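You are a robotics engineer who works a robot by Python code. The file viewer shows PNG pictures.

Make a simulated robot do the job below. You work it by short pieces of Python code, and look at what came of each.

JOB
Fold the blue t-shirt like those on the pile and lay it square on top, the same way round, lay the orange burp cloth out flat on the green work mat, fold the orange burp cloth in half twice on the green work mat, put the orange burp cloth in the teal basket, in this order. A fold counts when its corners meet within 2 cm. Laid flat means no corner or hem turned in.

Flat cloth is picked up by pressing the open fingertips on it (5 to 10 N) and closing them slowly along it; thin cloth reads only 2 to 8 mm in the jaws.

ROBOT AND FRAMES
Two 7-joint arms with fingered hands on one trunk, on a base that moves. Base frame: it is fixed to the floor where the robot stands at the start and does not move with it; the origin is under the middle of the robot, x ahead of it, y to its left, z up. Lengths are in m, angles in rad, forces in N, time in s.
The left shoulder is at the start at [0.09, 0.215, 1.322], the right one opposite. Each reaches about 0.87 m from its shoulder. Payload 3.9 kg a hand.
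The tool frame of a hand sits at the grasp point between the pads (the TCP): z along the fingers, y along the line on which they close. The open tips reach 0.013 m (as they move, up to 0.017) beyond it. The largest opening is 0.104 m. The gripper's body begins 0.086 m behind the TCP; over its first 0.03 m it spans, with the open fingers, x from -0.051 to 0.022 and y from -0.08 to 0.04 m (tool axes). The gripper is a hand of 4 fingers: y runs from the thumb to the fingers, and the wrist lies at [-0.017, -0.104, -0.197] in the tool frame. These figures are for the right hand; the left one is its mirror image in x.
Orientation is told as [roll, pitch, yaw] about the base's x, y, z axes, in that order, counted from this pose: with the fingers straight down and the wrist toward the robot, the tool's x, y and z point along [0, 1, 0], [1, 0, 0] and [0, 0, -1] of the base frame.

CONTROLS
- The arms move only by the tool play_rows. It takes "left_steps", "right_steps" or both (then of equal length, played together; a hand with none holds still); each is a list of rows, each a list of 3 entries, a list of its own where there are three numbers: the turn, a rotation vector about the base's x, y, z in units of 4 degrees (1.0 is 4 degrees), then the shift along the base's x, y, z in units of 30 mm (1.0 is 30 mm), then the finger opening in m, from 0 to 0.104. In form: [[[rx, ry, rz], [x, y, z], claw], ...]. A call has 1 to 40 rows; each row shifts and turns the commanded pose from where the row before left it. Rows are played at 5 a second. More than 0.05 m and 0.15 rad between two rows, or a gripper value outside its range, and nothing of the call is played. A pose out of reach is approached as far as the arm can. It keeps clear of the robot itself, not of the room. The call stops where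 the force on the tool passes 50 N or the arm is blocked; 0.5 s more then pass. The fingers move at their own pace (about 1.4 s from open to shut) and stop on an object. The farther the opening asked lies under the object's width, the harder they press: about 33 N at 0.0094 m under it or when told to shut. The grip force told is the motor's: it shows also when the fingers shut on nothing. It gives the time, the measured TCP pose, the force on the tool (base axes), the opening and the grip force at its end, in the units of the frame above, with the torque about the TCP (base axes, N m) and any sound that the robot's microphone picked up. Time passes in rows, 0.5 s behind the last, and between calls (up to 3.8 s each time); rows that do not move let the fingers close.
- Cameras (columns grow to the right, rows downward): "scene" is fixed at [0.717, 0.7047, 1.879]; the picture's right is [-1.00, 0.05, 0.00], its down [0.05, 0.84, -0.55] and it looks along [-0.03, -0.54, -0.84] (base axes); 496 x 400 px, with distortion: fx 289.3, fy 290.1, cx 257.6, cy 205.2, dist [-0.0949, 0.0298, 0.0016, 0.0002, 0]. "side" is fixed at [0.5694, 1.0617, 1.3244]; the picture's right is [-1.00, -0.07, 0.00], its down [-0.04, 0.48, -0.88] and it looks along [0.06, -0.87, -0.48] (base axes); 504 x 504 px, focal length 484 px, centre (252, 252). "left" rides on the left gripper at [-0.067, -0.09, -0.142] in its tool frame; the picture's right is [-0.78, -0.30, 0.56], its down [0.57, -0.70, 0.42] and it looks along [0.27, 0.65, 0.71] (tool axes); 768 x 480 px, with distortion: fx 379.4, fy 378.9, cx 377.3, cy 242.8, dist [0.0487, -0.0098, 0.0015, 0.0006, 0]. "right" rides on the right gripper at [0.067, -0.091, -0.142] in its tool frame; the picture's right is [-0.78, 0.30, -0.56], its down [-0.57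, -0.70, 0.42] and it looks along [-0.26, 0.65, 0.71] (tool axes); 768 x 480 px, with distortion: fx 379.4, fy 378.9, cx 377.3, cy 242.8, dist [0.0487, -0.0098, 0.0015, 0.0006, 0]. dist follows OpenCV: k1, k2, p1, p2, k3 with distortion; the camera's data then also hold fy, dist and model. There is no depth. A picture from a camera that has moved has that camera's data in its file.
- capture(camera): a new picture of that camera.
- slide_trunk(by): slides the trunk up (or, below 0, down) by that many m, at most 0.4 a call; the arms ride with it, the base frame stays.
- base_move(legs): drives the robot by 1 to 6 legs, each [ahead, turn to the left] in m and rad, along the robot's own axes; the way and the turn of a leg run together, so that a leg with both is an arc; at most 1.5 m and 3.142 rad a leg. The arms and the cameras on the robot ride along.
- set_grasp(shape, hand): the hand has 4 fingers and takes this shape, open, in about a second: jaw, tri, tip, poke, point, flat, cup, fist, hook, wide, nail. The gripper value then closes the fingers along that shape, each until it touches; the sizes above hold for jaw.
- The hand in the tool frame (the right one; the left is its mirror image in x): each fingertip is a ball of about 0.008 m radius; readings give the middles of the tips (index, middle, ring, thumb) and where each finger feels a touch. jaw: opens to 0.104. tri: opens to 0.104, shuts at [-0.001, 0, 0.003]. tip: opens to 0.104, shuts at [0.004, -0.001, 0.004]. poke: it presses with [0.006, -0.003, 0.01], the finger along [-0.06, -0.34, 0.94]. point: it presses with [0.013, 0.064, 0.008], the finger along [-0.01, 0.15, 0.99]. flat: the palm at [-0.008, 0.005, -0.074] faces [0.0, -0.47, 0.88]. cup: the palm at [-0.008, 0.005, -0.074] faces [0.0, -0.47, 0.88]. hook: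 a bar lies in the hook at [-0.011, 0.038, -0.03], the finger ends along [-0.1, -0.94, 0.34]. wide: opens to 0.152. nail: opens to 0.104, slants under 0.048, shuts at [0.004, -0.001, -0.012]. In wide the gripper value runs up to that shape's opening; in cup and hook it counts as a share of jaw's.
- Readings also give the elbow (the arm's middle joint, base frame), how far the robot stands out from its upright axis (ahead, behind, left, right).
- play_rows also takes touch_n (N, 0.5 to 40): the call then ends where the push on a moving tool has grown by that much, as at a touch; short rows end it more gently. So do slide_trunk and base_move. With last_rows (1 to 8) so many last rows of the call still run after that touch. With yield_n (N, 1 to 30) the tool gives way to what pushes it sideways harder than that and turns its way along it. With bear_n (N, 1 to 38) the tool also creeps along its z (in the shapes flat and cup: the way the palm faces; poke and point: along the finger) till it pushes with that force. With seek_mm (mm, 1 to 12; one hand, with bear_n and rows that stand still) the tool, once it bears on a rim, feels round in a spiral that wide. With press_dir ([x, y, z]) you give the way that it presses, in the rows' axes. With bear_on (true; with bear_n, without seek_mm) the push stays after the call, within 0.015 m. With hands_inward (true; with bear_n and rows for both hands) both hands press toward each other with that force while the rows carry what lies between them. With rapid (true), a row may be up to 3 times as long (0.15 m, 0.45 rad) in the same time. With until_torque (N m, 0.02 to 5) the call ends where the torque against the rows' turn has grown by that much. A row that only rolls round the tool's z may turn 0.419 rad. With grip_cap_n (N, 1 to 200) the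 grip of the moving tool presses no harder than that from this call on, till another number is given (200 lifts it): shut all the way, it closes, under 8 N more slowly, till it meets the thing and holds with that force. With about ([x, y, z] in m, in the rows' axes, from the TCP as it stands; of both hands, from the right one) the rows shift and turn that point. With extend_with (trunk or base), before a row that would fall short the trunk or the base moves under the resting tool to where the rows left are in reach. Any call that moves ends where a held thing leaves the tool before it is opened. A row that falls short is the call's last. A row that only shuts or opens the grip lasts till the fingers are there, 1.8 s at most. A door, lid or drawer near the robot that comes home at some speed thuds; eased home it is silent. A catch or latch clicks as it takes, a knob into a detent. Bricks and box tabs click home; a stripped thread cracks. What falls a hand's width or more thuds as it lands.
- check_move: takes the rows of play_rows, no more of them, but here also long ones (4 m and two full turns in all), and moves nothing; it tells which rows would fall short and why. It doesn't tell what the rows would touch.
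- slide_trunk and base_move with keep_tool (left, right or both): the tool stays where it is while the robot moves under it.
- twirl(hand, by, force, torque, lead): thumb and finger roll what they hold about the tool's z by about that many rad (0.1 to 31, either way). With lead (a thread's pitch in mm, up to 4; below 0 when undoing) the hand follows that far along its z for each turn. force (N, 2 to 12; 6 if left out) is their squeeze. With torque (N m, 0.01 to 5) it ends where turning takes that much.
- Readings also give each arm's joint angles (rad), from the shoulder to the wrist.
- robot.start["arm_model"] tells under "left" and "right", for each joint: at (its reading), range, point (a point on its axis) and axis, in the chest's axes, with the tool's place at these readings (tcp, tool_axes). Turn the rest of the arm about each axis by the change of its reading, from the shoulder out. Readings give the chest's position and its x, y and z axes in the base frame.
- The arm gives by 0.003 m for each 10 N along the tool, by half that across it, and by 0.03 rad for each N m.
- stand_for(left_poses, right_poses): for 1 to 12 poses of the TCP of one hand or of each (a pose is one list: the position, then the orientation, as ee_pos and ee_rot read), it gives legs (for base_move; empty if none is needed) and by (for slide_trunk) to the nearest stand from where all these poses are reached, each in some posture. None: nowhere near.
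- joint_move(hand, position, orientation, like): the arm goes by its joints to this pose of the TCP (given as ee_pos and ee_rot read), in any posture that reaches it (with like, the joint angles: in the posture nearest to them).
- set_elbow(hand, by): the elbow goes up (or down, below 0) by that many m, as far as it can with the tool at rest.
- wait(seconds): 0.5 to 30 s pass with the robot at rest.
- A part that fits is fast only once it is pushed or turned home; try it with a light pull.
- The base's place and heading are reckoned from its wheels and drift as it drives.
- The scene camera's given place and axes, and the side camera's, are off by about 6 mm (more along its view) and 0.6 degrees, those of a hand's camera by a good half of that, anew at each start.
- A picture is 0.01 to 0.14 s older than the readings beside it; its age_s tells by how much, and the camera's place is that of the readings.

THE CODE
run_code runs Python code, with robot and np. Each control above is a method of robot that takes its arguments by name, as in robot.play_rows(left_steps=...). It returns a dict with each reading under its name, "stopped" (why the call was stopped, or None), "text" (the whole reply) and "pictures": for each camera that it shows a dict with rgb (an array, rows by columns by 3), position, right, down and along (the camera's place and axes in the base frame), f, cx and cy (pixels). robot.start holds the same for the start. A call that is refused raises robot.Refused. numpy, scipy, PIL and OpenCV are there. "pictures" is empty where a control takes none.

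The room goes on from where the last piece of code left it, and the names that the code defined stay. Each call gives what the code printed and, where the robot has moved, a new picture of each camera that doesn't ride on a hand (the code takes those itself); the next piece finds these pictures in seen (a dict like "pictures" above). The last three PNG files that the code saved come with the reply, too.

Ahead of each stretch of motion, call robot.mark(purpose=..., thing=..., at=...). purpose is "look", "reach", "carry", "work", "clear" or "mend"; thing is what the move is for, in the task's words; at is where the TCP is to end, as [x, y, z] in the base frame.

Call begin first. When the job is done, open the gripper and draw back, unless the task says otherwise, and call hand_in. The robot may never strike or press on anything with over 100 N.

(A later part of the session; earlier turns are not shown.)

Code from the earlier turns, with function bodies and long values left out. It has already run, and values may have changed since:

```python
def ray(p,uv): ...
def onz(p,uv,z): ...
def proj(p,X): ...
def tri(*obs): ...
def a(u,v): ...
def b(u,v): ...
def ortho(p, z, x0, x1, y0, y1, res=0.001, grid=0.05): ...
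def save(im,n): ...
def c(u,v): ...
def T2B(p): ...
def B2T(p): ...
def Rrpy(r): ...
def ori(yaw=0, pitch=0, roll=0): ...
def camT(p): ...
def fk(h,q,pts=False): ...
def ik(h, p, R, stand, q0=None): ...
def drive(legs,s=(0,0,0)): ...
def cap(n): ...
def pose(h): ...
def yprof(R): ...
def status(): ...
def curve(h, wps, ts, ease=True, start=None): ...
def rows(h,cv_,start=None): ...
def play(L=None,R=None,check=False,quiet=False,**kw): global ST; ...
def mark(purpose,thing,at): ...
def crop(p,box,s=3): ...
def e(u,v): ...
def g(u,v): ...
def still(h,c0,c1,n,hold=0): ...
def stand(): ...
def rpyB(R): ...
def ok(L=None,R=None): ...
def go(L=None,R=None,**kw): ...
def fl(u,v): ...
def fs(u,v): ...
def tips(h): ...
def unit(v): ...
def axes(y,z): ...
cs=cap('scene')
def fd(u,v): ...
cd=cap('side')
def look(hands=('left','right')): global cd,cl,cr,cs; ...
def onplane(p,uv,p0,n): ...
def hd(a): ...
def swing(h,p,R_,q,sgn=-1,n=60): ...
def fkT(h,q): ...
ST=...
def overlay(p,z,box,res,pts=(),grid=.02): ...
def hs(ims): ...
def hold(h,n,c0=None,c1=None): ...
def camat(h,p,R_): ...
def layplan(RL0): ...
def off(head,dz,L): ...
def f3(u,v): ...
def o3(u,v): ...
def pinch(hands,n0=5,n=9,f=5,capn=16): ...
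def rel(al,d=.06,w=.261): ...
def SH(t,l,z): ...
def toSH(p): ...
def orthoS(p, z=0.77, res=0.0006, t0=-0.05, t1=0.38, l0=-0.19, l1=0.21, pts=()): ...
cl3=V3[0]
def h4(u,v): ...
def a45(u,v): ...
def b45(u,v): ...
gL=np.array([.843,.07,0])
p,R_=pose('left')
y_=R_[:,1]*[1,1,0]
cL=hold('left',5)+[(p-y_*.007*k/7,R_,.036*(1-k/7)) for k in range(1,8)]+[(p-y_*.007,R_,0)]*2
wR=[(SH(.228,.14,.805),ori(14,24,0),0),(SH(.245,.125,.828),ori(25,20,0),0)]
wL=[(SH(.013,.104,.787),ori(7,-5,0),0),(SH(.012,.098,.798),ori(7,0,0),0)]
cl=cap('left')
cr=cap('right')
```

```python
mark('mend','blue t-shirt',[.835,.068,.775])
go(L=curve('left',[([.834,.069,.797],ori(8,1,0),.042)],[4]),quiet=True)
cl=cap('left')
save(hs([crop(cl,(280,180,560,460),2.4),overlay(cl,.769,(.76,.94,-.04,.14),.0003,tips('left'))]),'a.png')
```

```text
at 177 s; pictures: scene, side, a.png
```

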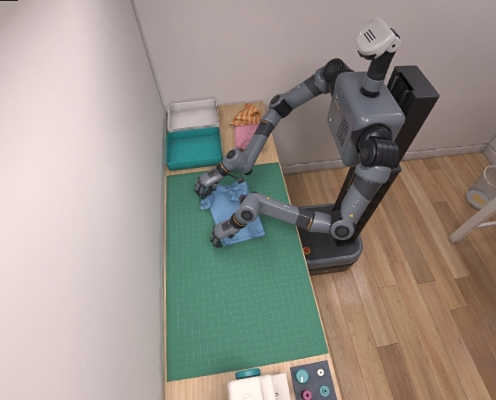

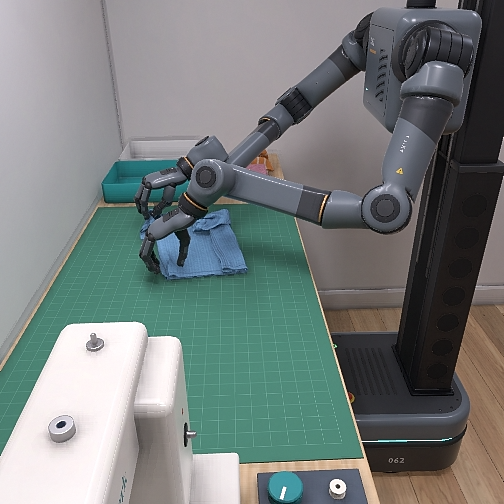

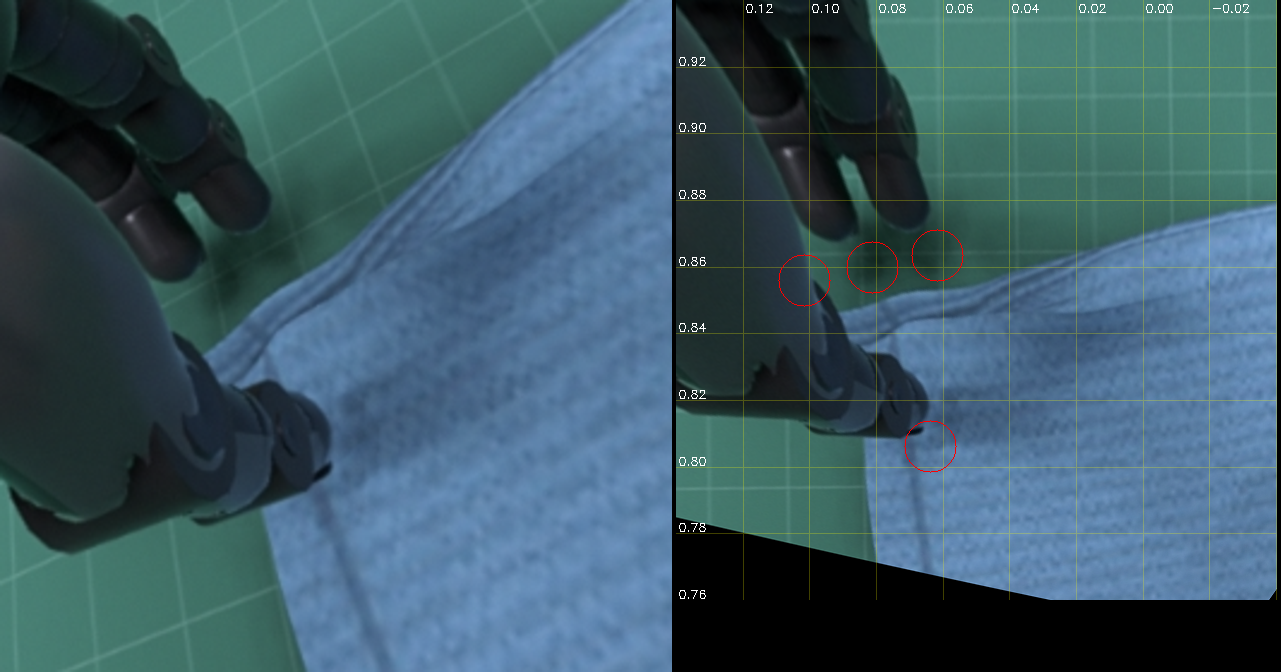

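```python
go(L=curve('left',[([.835,.066,.781],ori(8,2,0),.042)],[3]),quiet=True)
pinch(['left'],n0=5,n=8,f=7)
cl=cap('left');save(crop(cl,(280,180,560,460),3),'a.png')
```

```text
t 183.4 stopped None
left [0.8363 0.0654 0.7738] ypr [ 8.3  2.4 -0.2] F [0.1 0.1 6.1] w 0.0101 gf 16.2 elb [0.39 0.15 0.95] q [0.201, 0.396, -0.38, 1.6, 0.033, -1.068, 0.679]
right [ 0.9041 -0.1454  0.8162] ypr [19.  22.6 -0.3] F [-0.4  0.1 -0.1] w 0.0071 gf 16.4 elb [ 0.51 -0.46  1.02] q [0.761, 0.408, -1.171, 1.258, -0.15, -0.618, 1.295]
['left_touch: [[-0.0115, 0.0113, 0.0124], -, -, -]']
left [[-0.0085, 0.0103, 0.0032], [0.0105, 0.0116, 0.0039], [0.0299, 0.0081, 0.0004], [-0.0016, -0.004, 0.0008]] [-0.72, -0.07, 5.61]
at 183 s; pictures: scene, side, a.png
```

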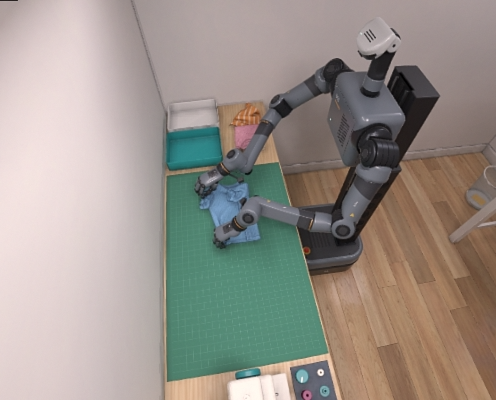

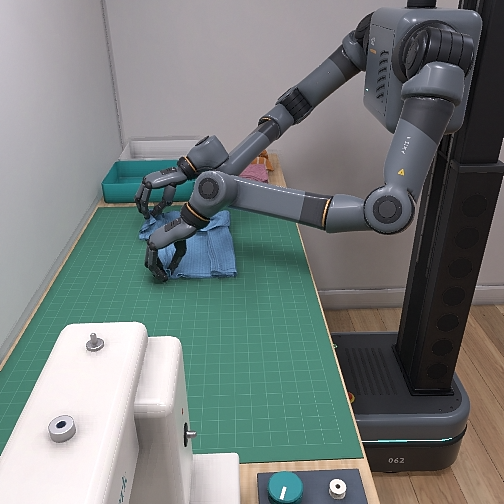

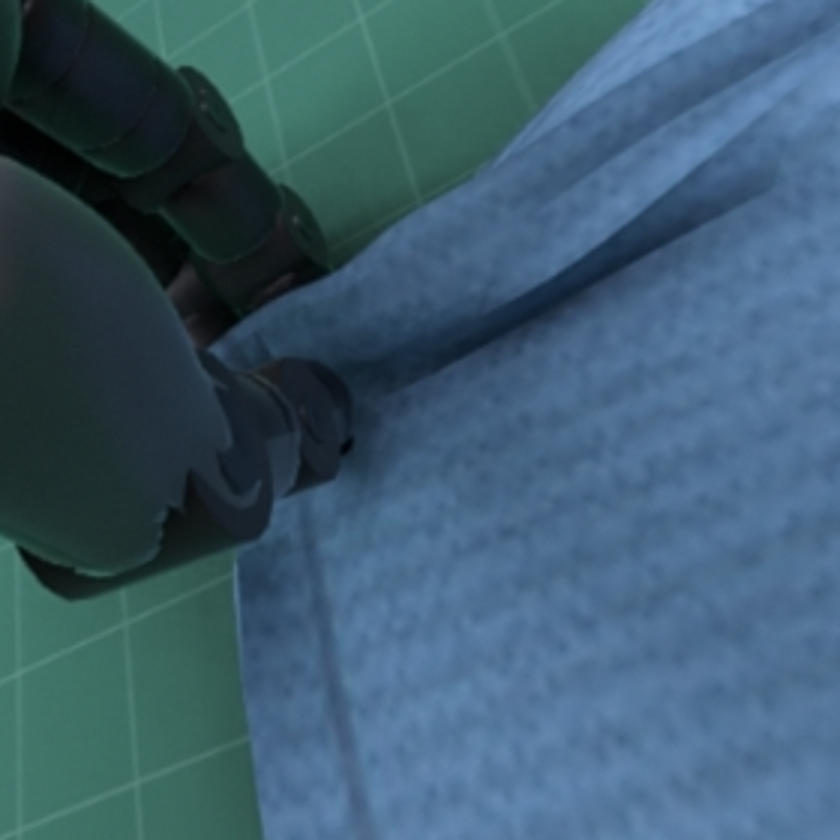

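```python
look();save(hs([orthoS(cs),orthoS(cd)]),'b.png');save(crop(cd,(130,190,290,290),8),'c.png');print(toSH(pose('left')[0]),toSH(pose('right')[0]))
```

```text
[0.0176 0.1023 0.7738] [0.237  0.1325 0.8162]
at 183 s; pictures: b.png, c.png
```

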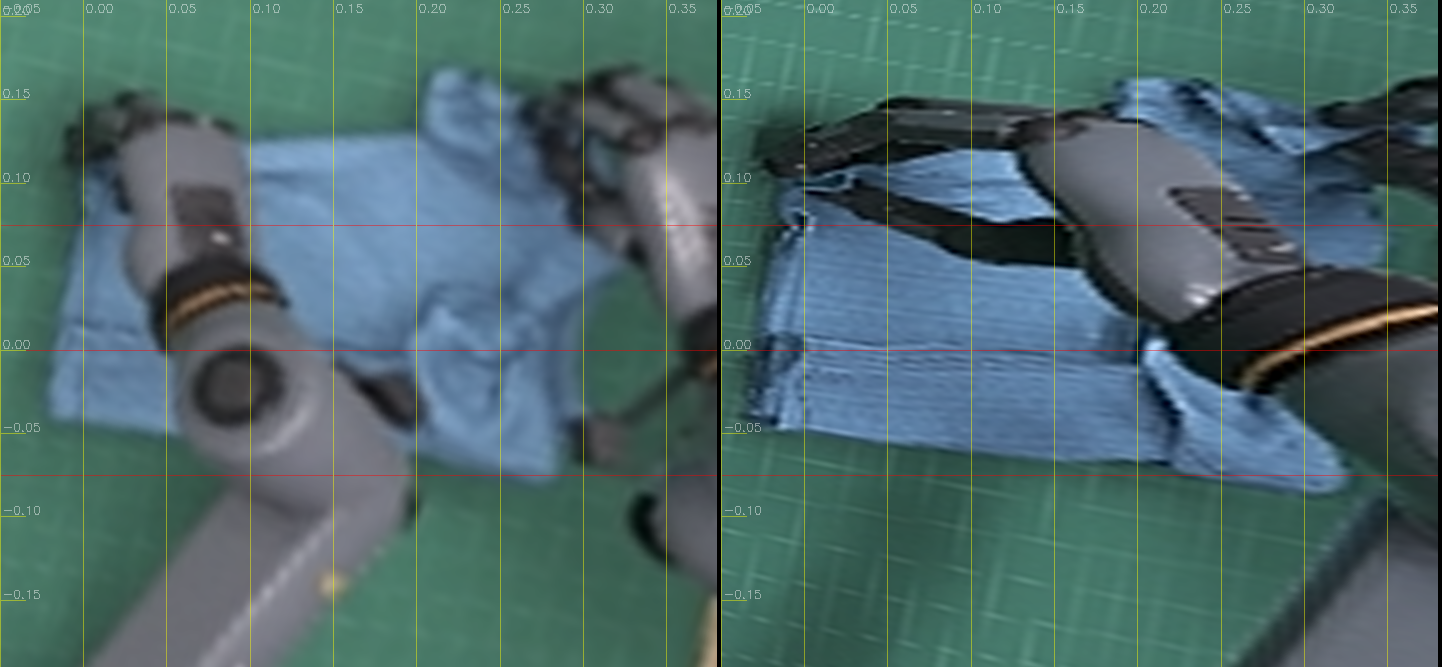

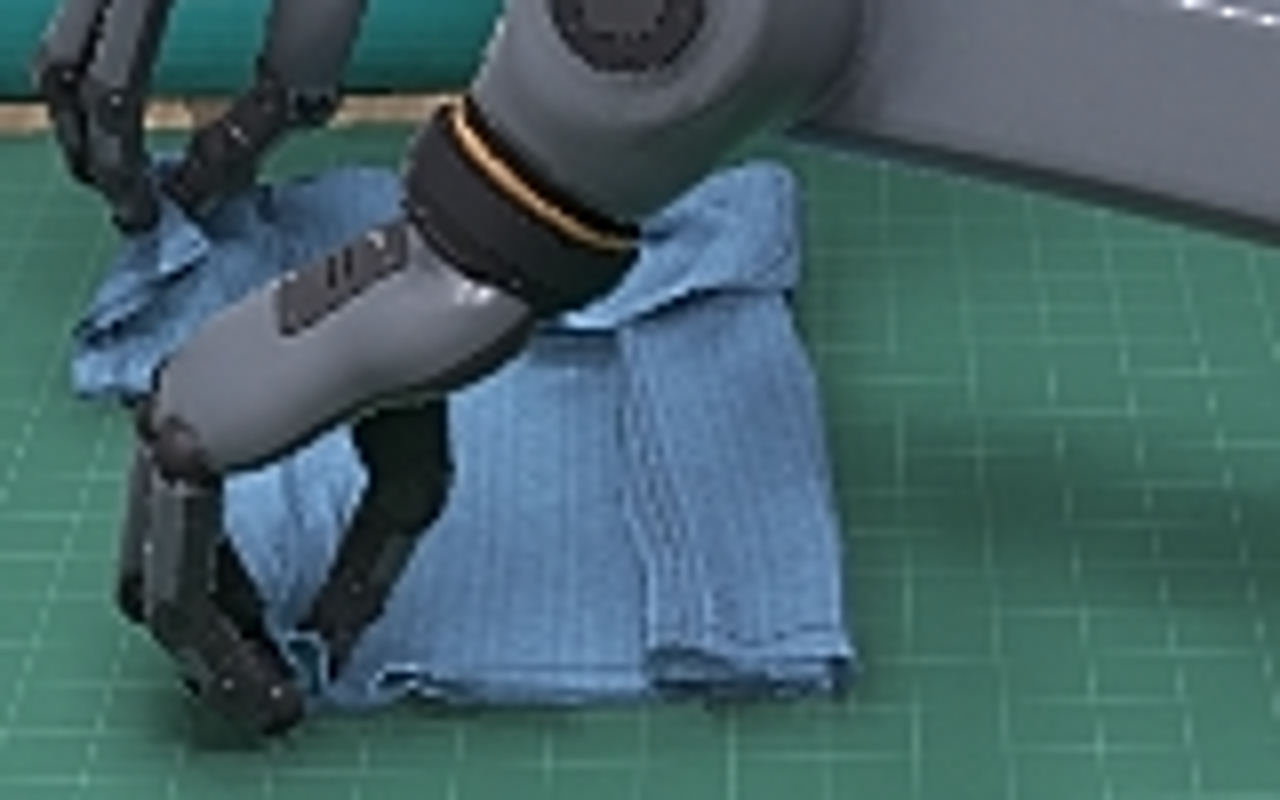

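```python
HM=SH(-.008,.032,0);eT=hd(-86.7);eL=hd(3.3);print(toSH(pose('left')[0]),toSH(pose('right')[0]))
wR=[(SH(.25,.11,.838),ori(28,18,0),0),(SH(.256,.07,.846),ori(40,14,0),0),(SH(.258,.03,.83),ori(52,10,0),0),(SH(.258,.008,.806),ori(58,8,0),0)]
wL=[(SH(.016,.074,.783),ori(6,6,0),0),(SH(.015,.066,.79),ori(5,12,0),0),(SH(.015,.056,.79),ori(4,18,0),0),(SH(.015,.05,.787),ori(4,22,0),0)]
mark('work','blue t-shirt',wR[-1][0])
go(curve('left',wL,[3,7,11,15]),curve('right',wR,[3,7,11,15]))
look();save(np.vstack([cl['rgb'],cr['rgb']]),'a.png')
save(hs([orthoS(cs),orthoS(cd)]),'b.png');save(crop(cd,(130,190,290,290),8),'c.png')
```

```text
[0.0172 0.0728 0.7738] [0.2316 0.1284 0.8162]
t 186.8 stopped None
left [0.8123 0.068  0.7837] ypr [ 4.  21.5  0.1] F [-0.  -0.2  0.1] w 0.0054 gf 16.1 elb [0.3  0.14 0.93] q [-0.063, 0.356, -0.353, 1.719, -0.335, -0.667, 0.785]
right [ 0.7878 -0.177   0.8063] ypr [58.2  7.8 -0.2] F [ 0.   0.3 -1.2] w 0.0071 gf 15.6 elb [ 0.54 -0.54  1.15] q [1.162, 0.838, -1.702, 1.703, 0.805, -0.264, 0.574]
at 187 s; pictures: scene, side, a.png, b.png, c.png
```

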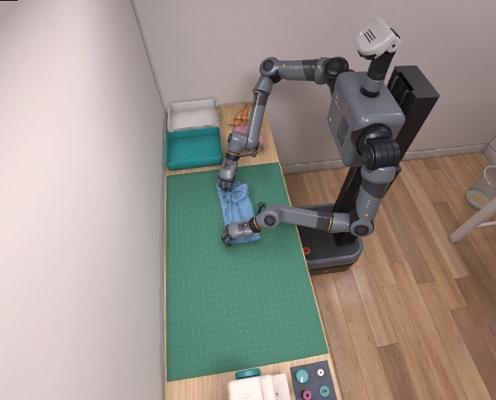

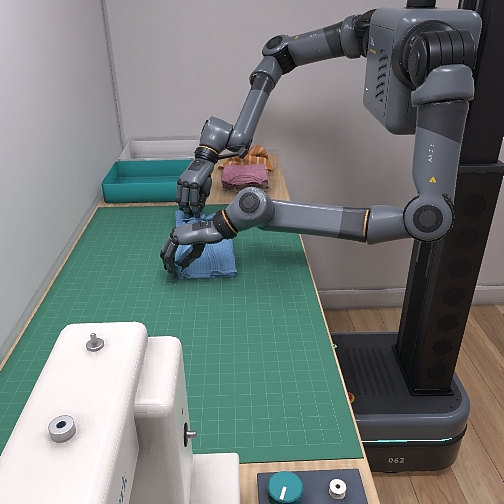

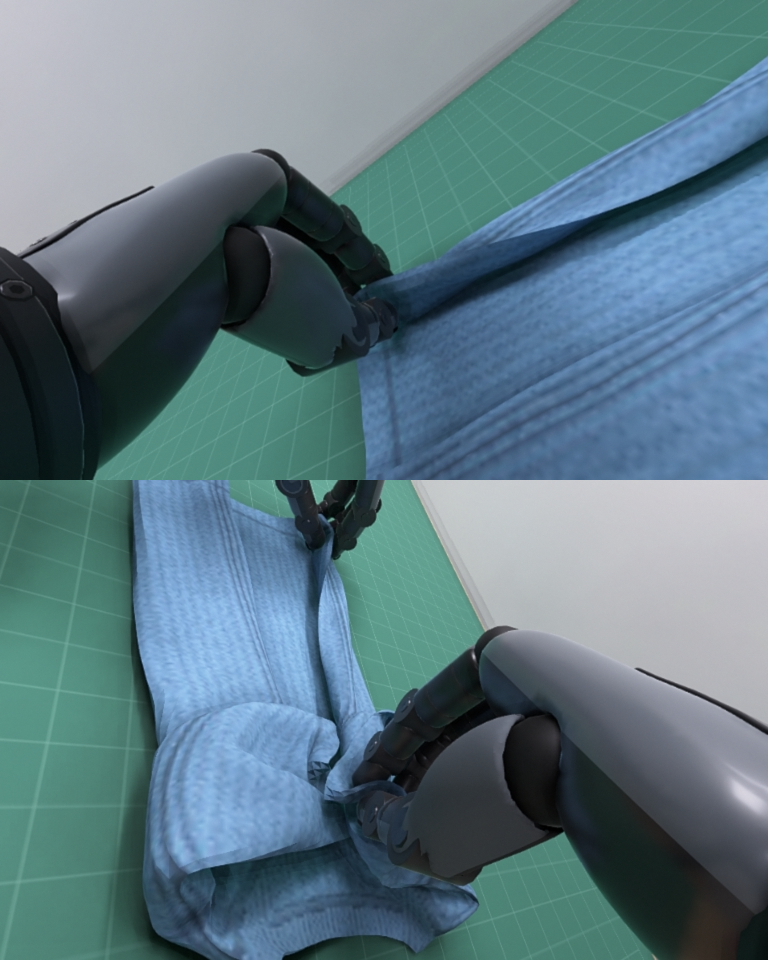

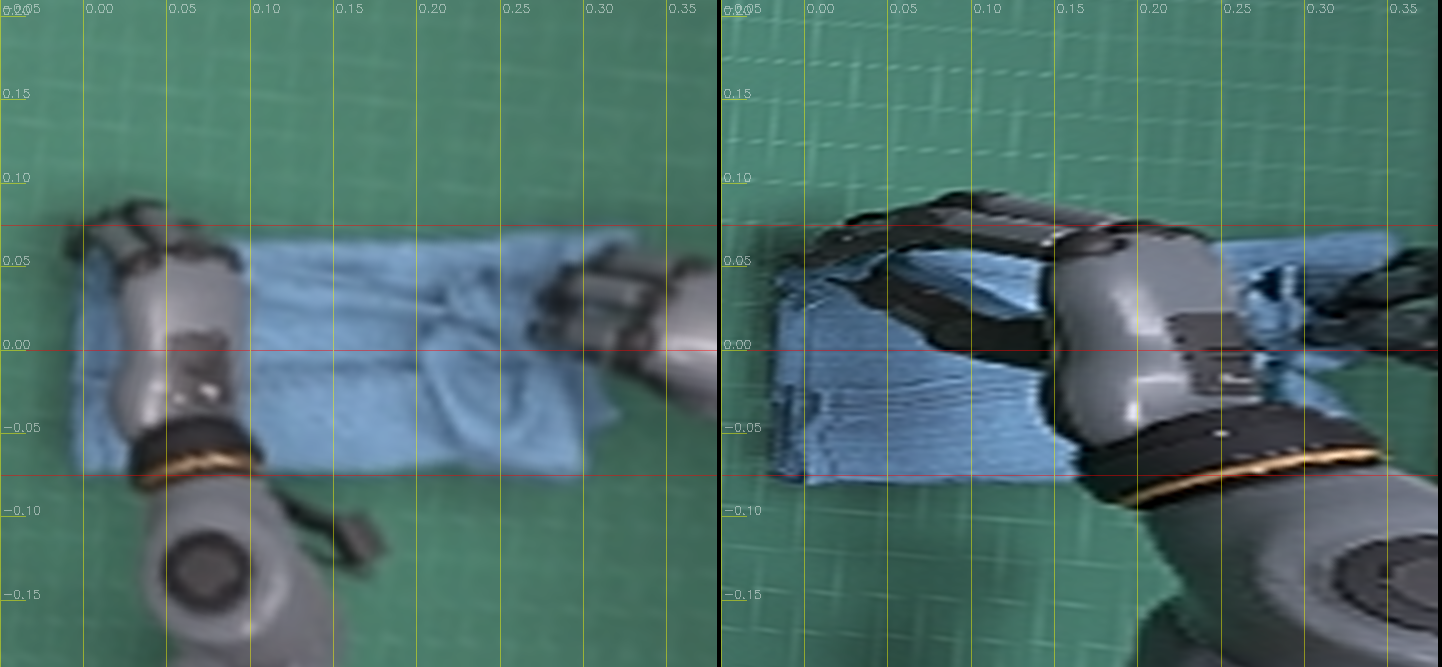

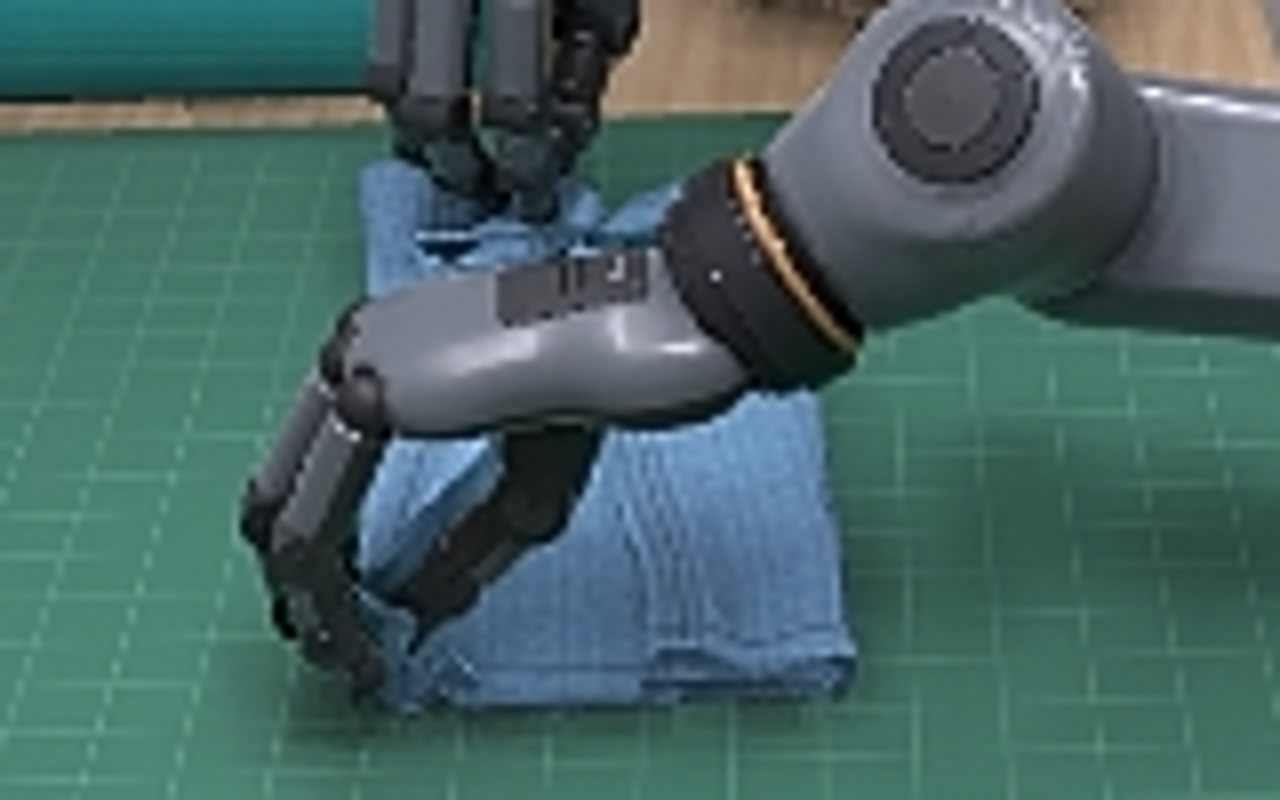

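```python
pr=pose('right')[0];pl=pose('left')[0]
r1=SH(.258,0,.80)
wR=[(r1,ori(58,8,0),0),(None,None,.014),(r1+[0,0,.012],ori(58,0,0),.03),(r1+[0,0,.04],ori(56,0,0),.034),([.745,-.27,.93],ori(62,0,0),.04)]
wL=[(SH(.015,.058,.784),ori(4,18,0),0),(SH(.015,.056,.786),ori(4,8,0),.022),(SH(.015,.02,.787),ori(4,-5,0),.03),(SH(.015,-.002,.795),ori(2,-5,0),.034),([.77,.13,.92],ori(-45,3,0),.04)]
ts=[2,5,10,13,23]
mark('clear','blue t-shirt',wR[-1][0])
go(curve('left',wL,ts),curve('right',wR,ts))
look();save(np.vstack([cl['rgb'],cr['rgb']]),'a.png')
save(np.vstack([hs([orthoS(k,l0=-.12,l1=.12) for k in kk]) for kk in((cs,cd),(cl,cr))]),'b.png');save(crop(cd,(130,190,290,290),8),'c.png')
```

```text
t 192.3 stopped None
left [0.7698 0.1281 0.9192] ypr [-45.2   3.3   0.1] F [-0.4 -1.5  0. ] w 0.0385 gf 0.3 elb [0.36 0.27 1.02] q [0.127, 0.871, -0.026, 1.967, 1.21, -1.264, -0.391]
right [ 0.744  -0.273   0.9302] ypr [61.6 -0.1  0.4] F [ 0.3 -0.2  0.3] w 0.0393 gf 0.2 elb [ 0.49 -0.6   1.29] q [1.627, 1.246, -1.881, 2.112, 1.562, -0.408, 0.056]
at 192 s; pictures: scene, side, a.png, b.png, c.png
```

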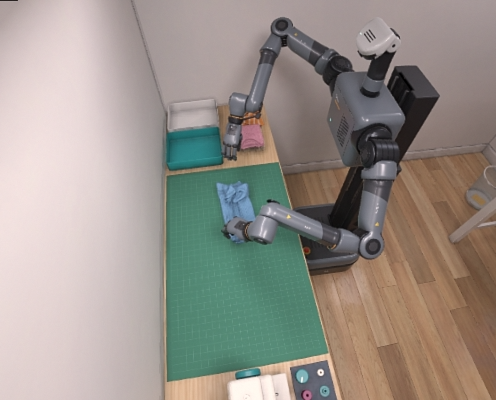

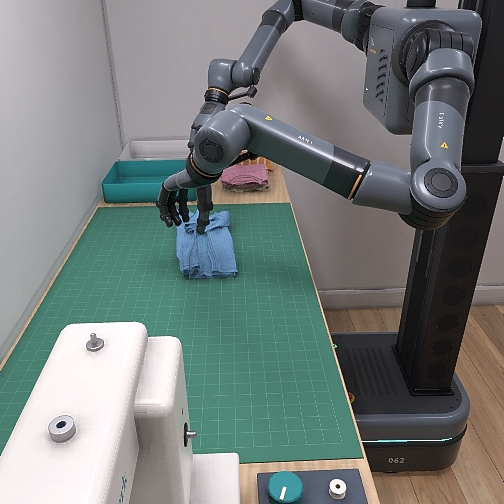

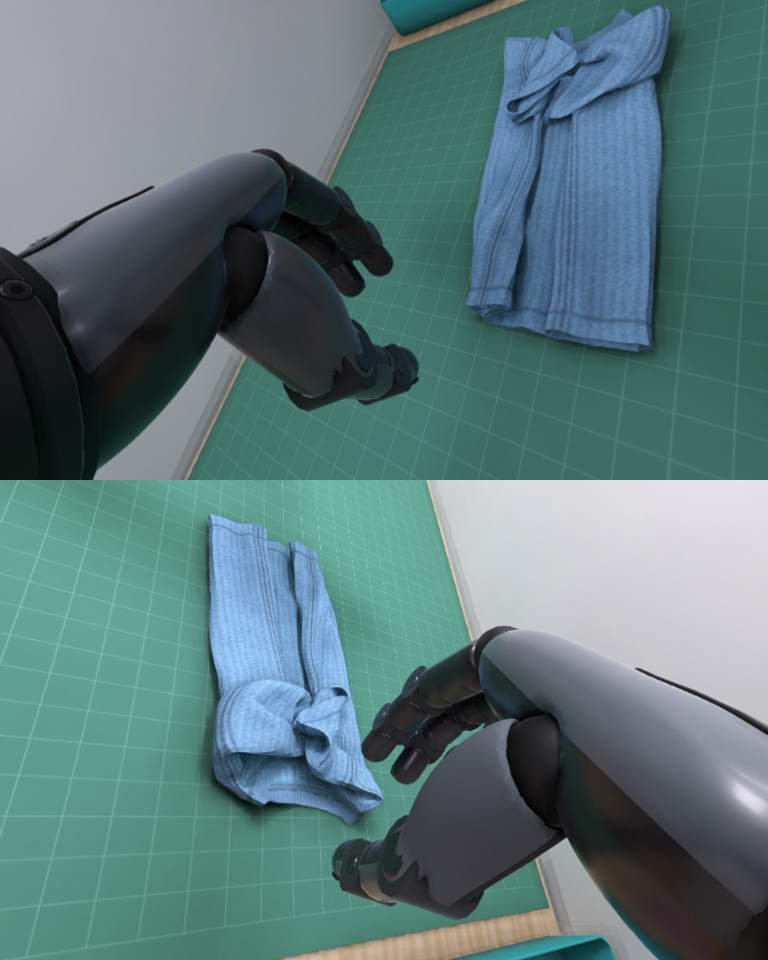

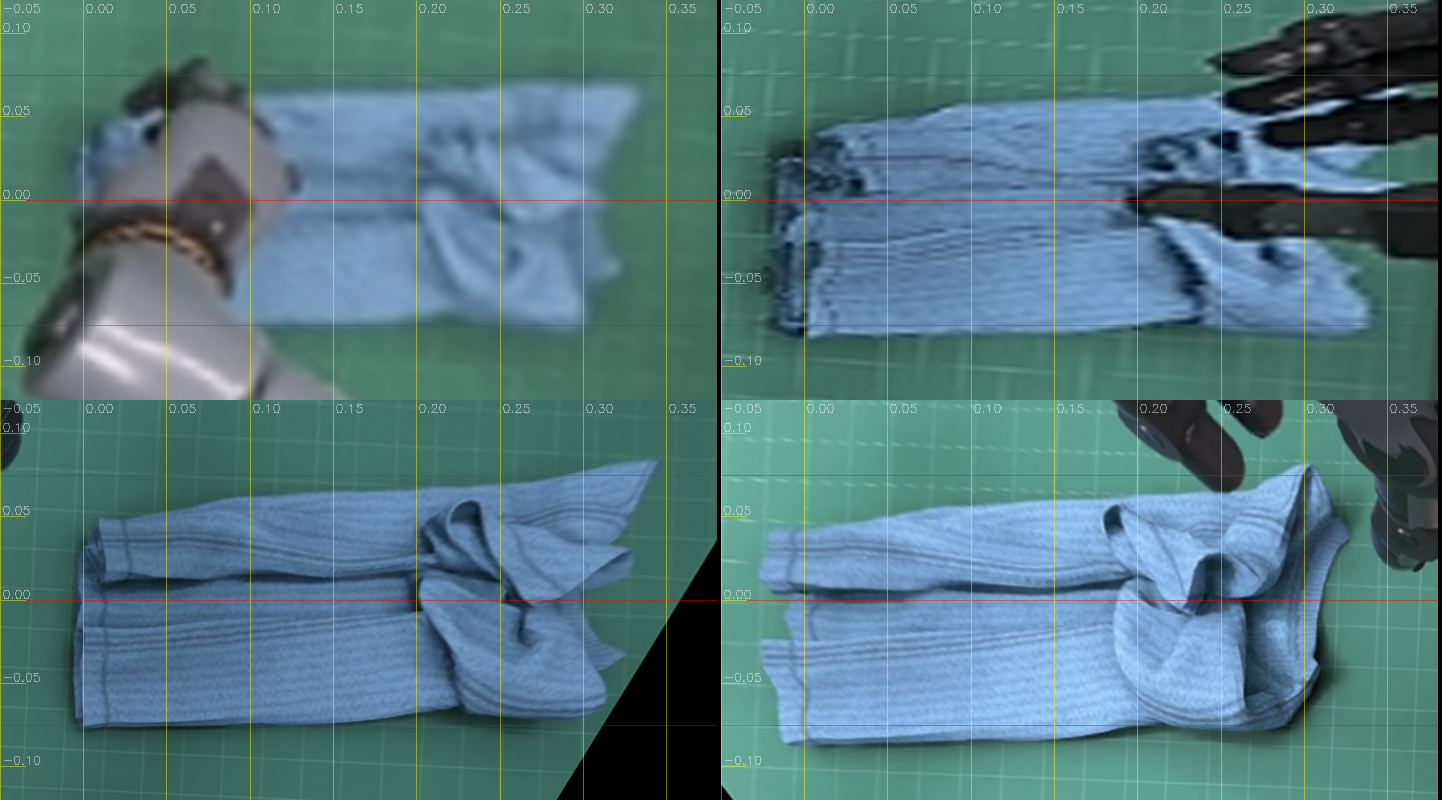

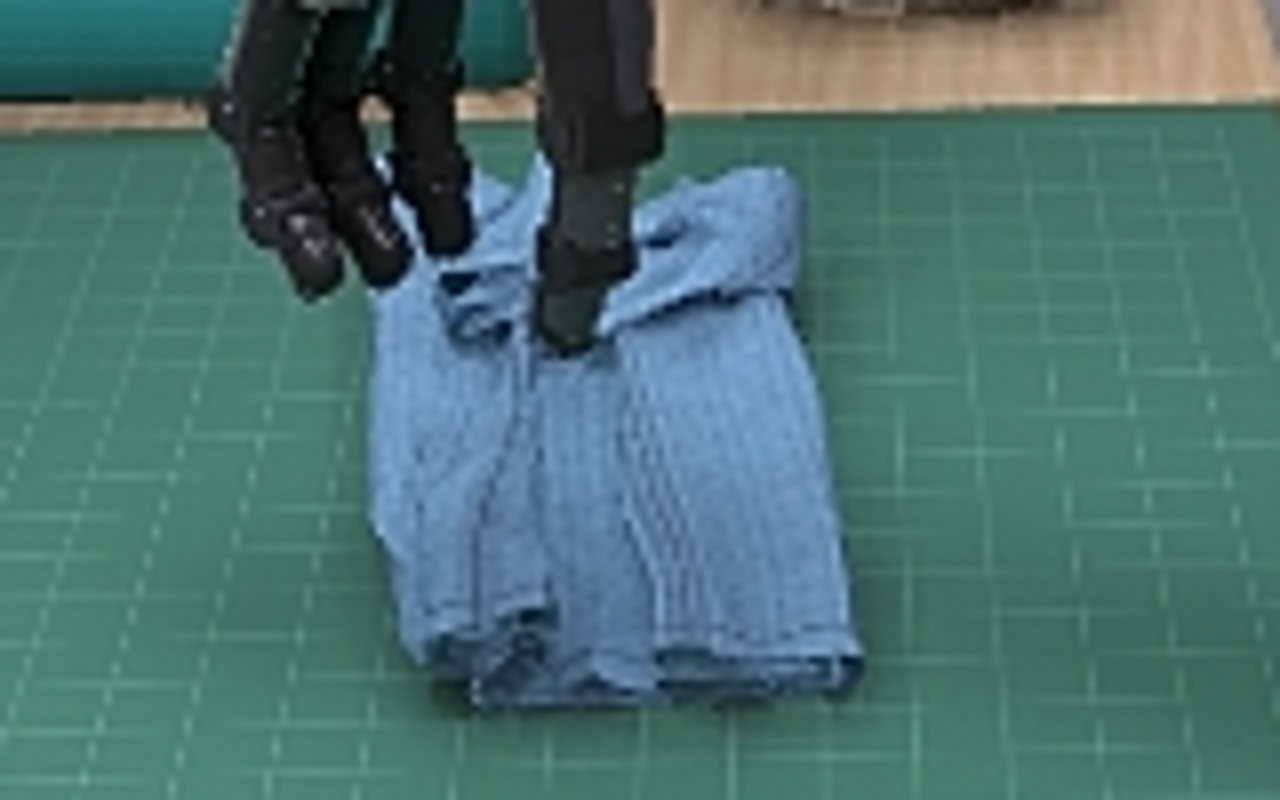

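```python
V6=(cl,cr,cd,cs)
save(crop(cr,(195,180,400,360),6),'a.png');save(hs([crop(cl,(485,0,690,140),4),crop(cl,(455,250,665,370),3.5)]),'b.png')
print('shB',tri((cl,(506,39)),(cr,(382,319))),'neckA',tri((cl,(623,9)),(cr,(267,323))))
print('cuffB low',tri((cl,(508,107)),(cr,(341,208))),'loop',tri((cl,(567,28)),(cr,(323,255))))
print('hemB',tri((cl,(468,304)),(cr,(316,65))),'hemA',tri((cl,(651,350)),(cr,(210,35))))
```

```text
shB (array([ 0.8483, -0.2263,  0.7905]), [array([1.6, 0.4]), array([ 1.9, -0.3])]) neckA (array([ 0.7432, -0.2329,  0.7796]), [array([ 1.9, -0.1]), array([ 1.9, -0.1])])
cuffB low (array([ 0.8117, -0.1168,  0.797 ]), [array([4.2, 0.8]), array([ 3.9, -0.4])]) loop (array([ 0.7751, -0.1832,  0.8142]), [array([-0.8, -0.1]), array([-0.8,  0. ])])
hemB (array([0.7918, 0.0792, 0.7969]), [array([3.8, 1.2]), array([ 2.5, -0.1])]) hemA (array([0.6808, 0.0782, 0.775 ]), [array([9.4, 2.3]), array([4.4, 1.5])])
at 192 s; pictures: a.png, b.png
```

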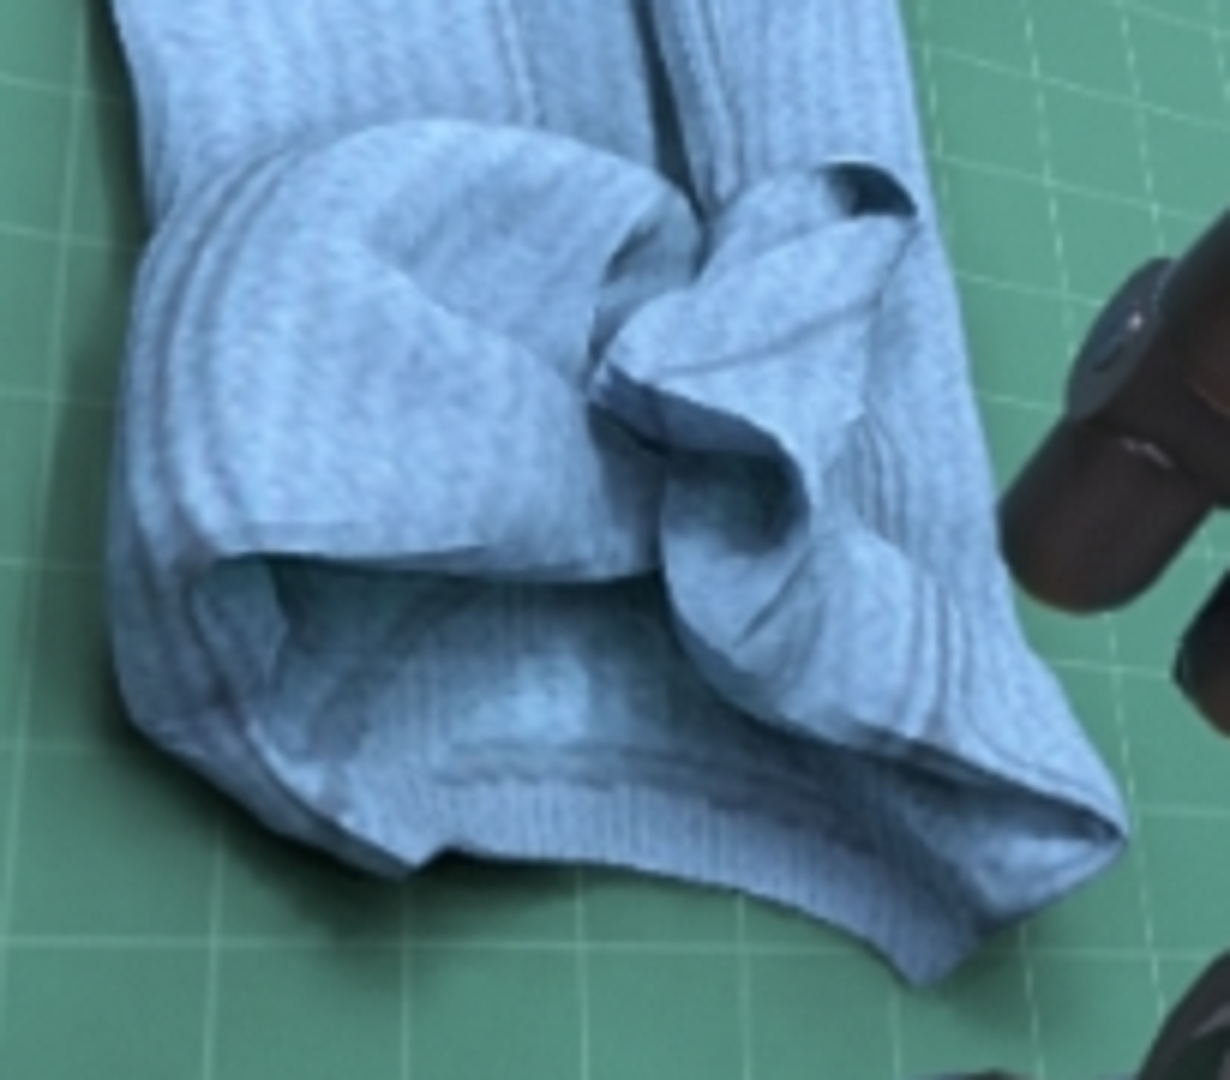

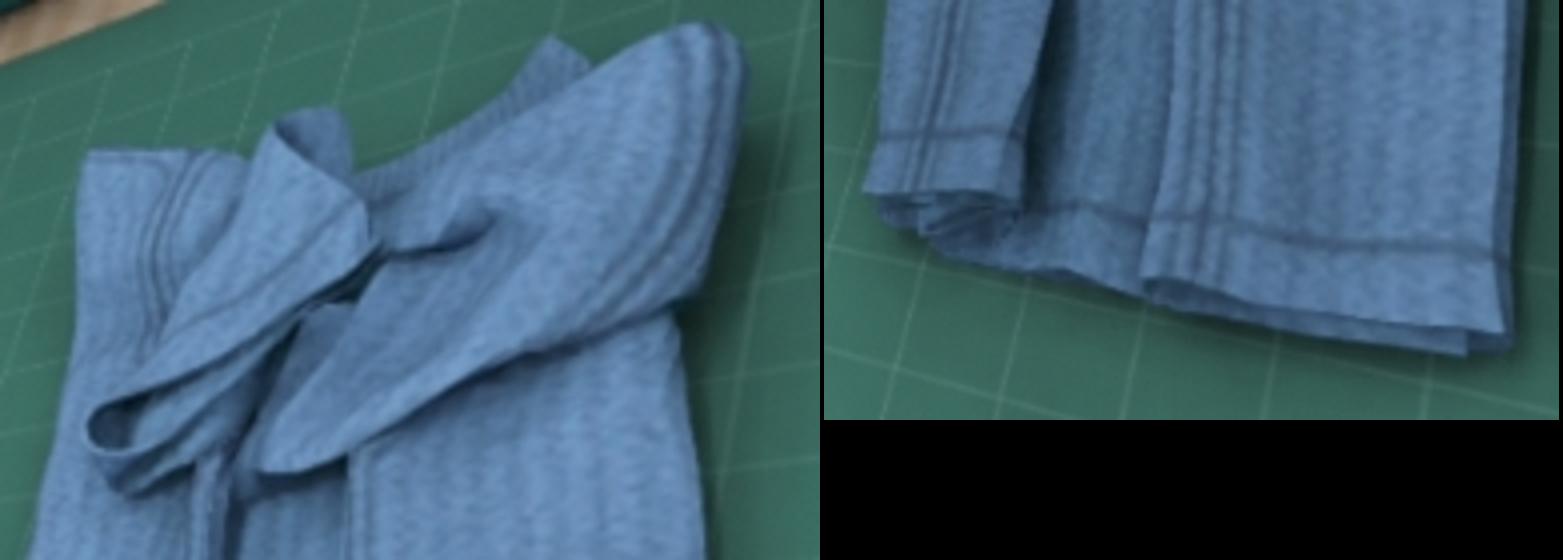

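```python
wR=[(SH(.225,.066,.84),ori(12,0,0),.004),(SH(.22,.06,.797),ori(6,0,0),.004),(SH(.222,-.018,.795),ori(4,0,0),.004),(SH(.215,-.028,.84),ori(8,0,0),.01),(SH(.12,-.06,.88),ori(40,0,0),.036)]
wL=[(SH(-.035,.035,.86),ori(-85,7,0),.04),(None,None,None),(None,None,None),(None,None,None),(None,None,None)]
ts=[10,14,21,25,31]
mark('work','blue t-shirt',wR[2][0])
go(curve('left',wL,ts),curve('right',wR,ts))
look();save(np.vstack([cl['rgb'],cr['rgb']]),'a.png')
save(np.vstack([hs([orthoS(k,l0=-.12,l1=.12) for k in kk]) for kk in((cs,cd),(cl,cr))]),'b.png')
```

```text
t 199.0 stopped None
left [0.7968 0.117  0.8594] ypr [-84.9   6.8  -0.2] F [0.  0.3 0.5] w 0.0385 gf 0.0 elb [0.45 0.24 1.04] q [0.463, 0.784, -0.192, 1.407, 1.567, -1.527, -1.246]
right [ 0.7097 -0.0439  0.8796] ypr [40.3  0.1  0.1] F [ 0.   0.  -0.1] w 0.0344 gf 0.1 elb [ 0.59 -0.46  1.18] q [1.381, 0.56, -1.695, 1.887, 0.632, -0.871, 1.307]
at 199 s; pictures: scene, side, a.png, b.png
```

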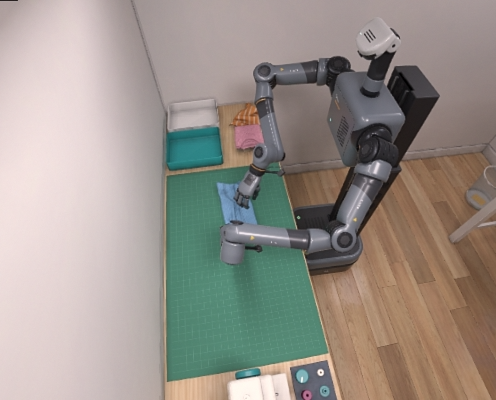

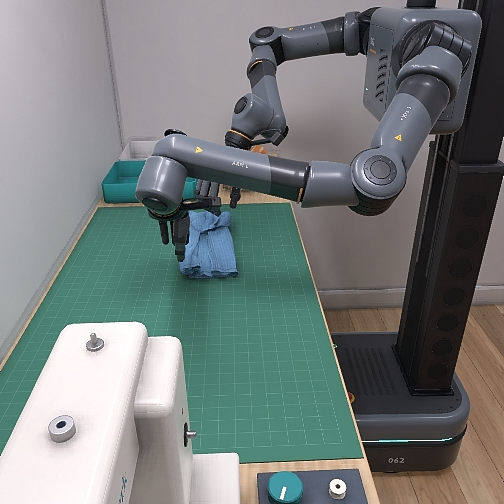

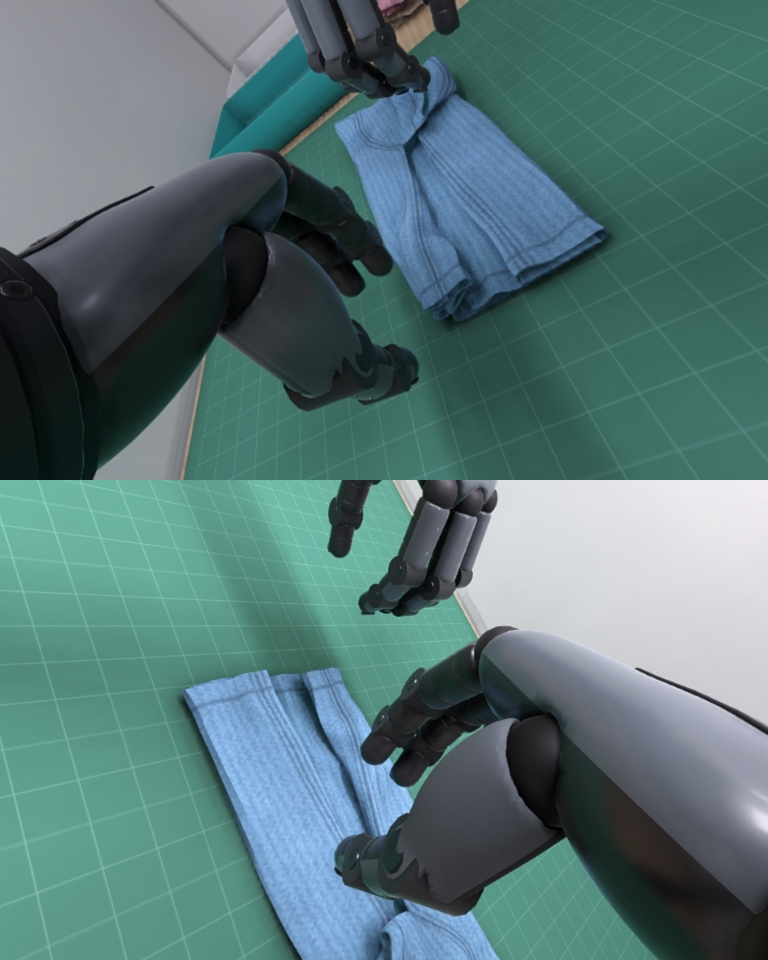

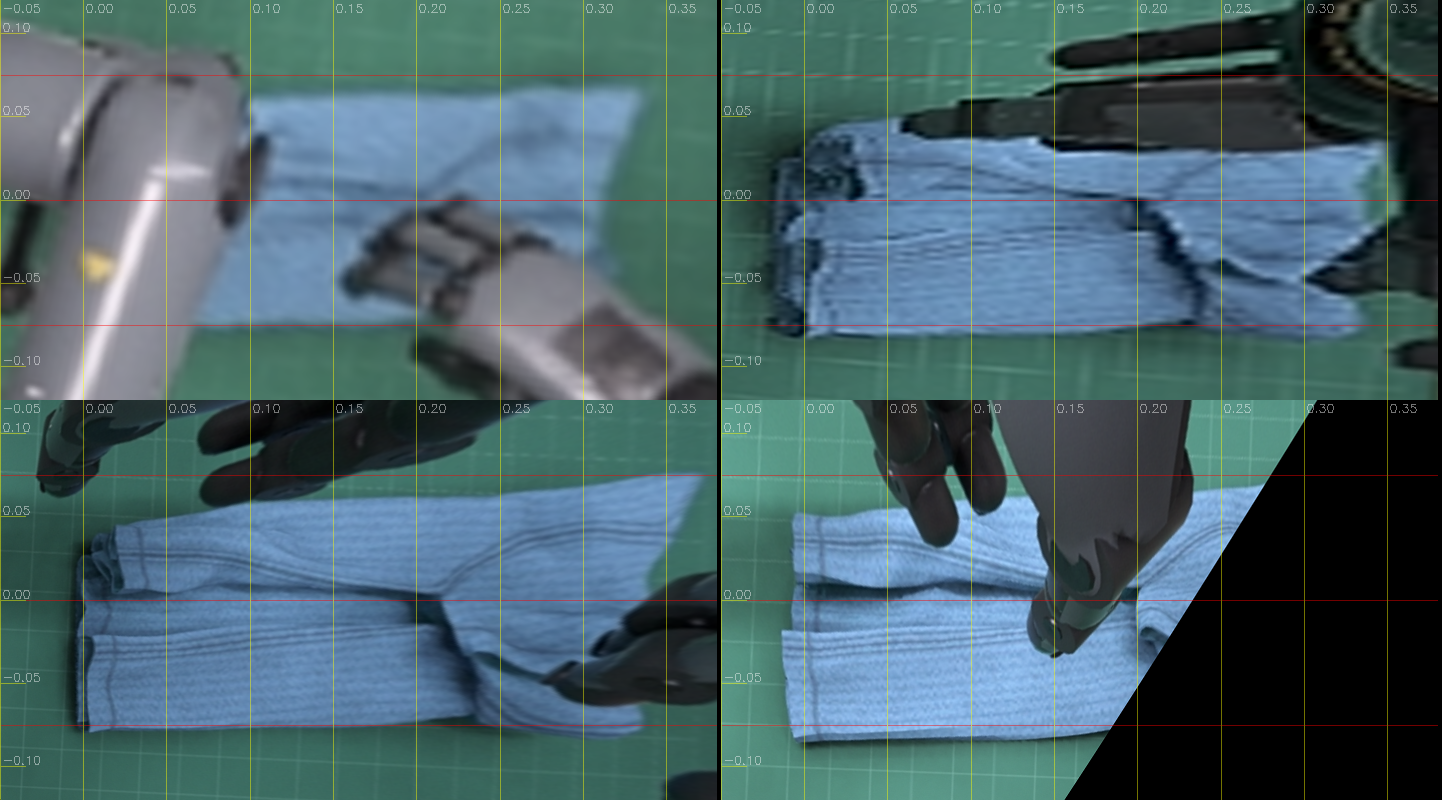

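```python
V7=(cl,cr,cd,cs)
save(crop(cl,(395,195,625,345),5.5),'a.png');save(hs([crop(cr,(170,170,380,280),4),crop(cd,(170,240,245,290),8)]),'b.png')
```

```text
at 199 s; pictures: a.png, b.png
```

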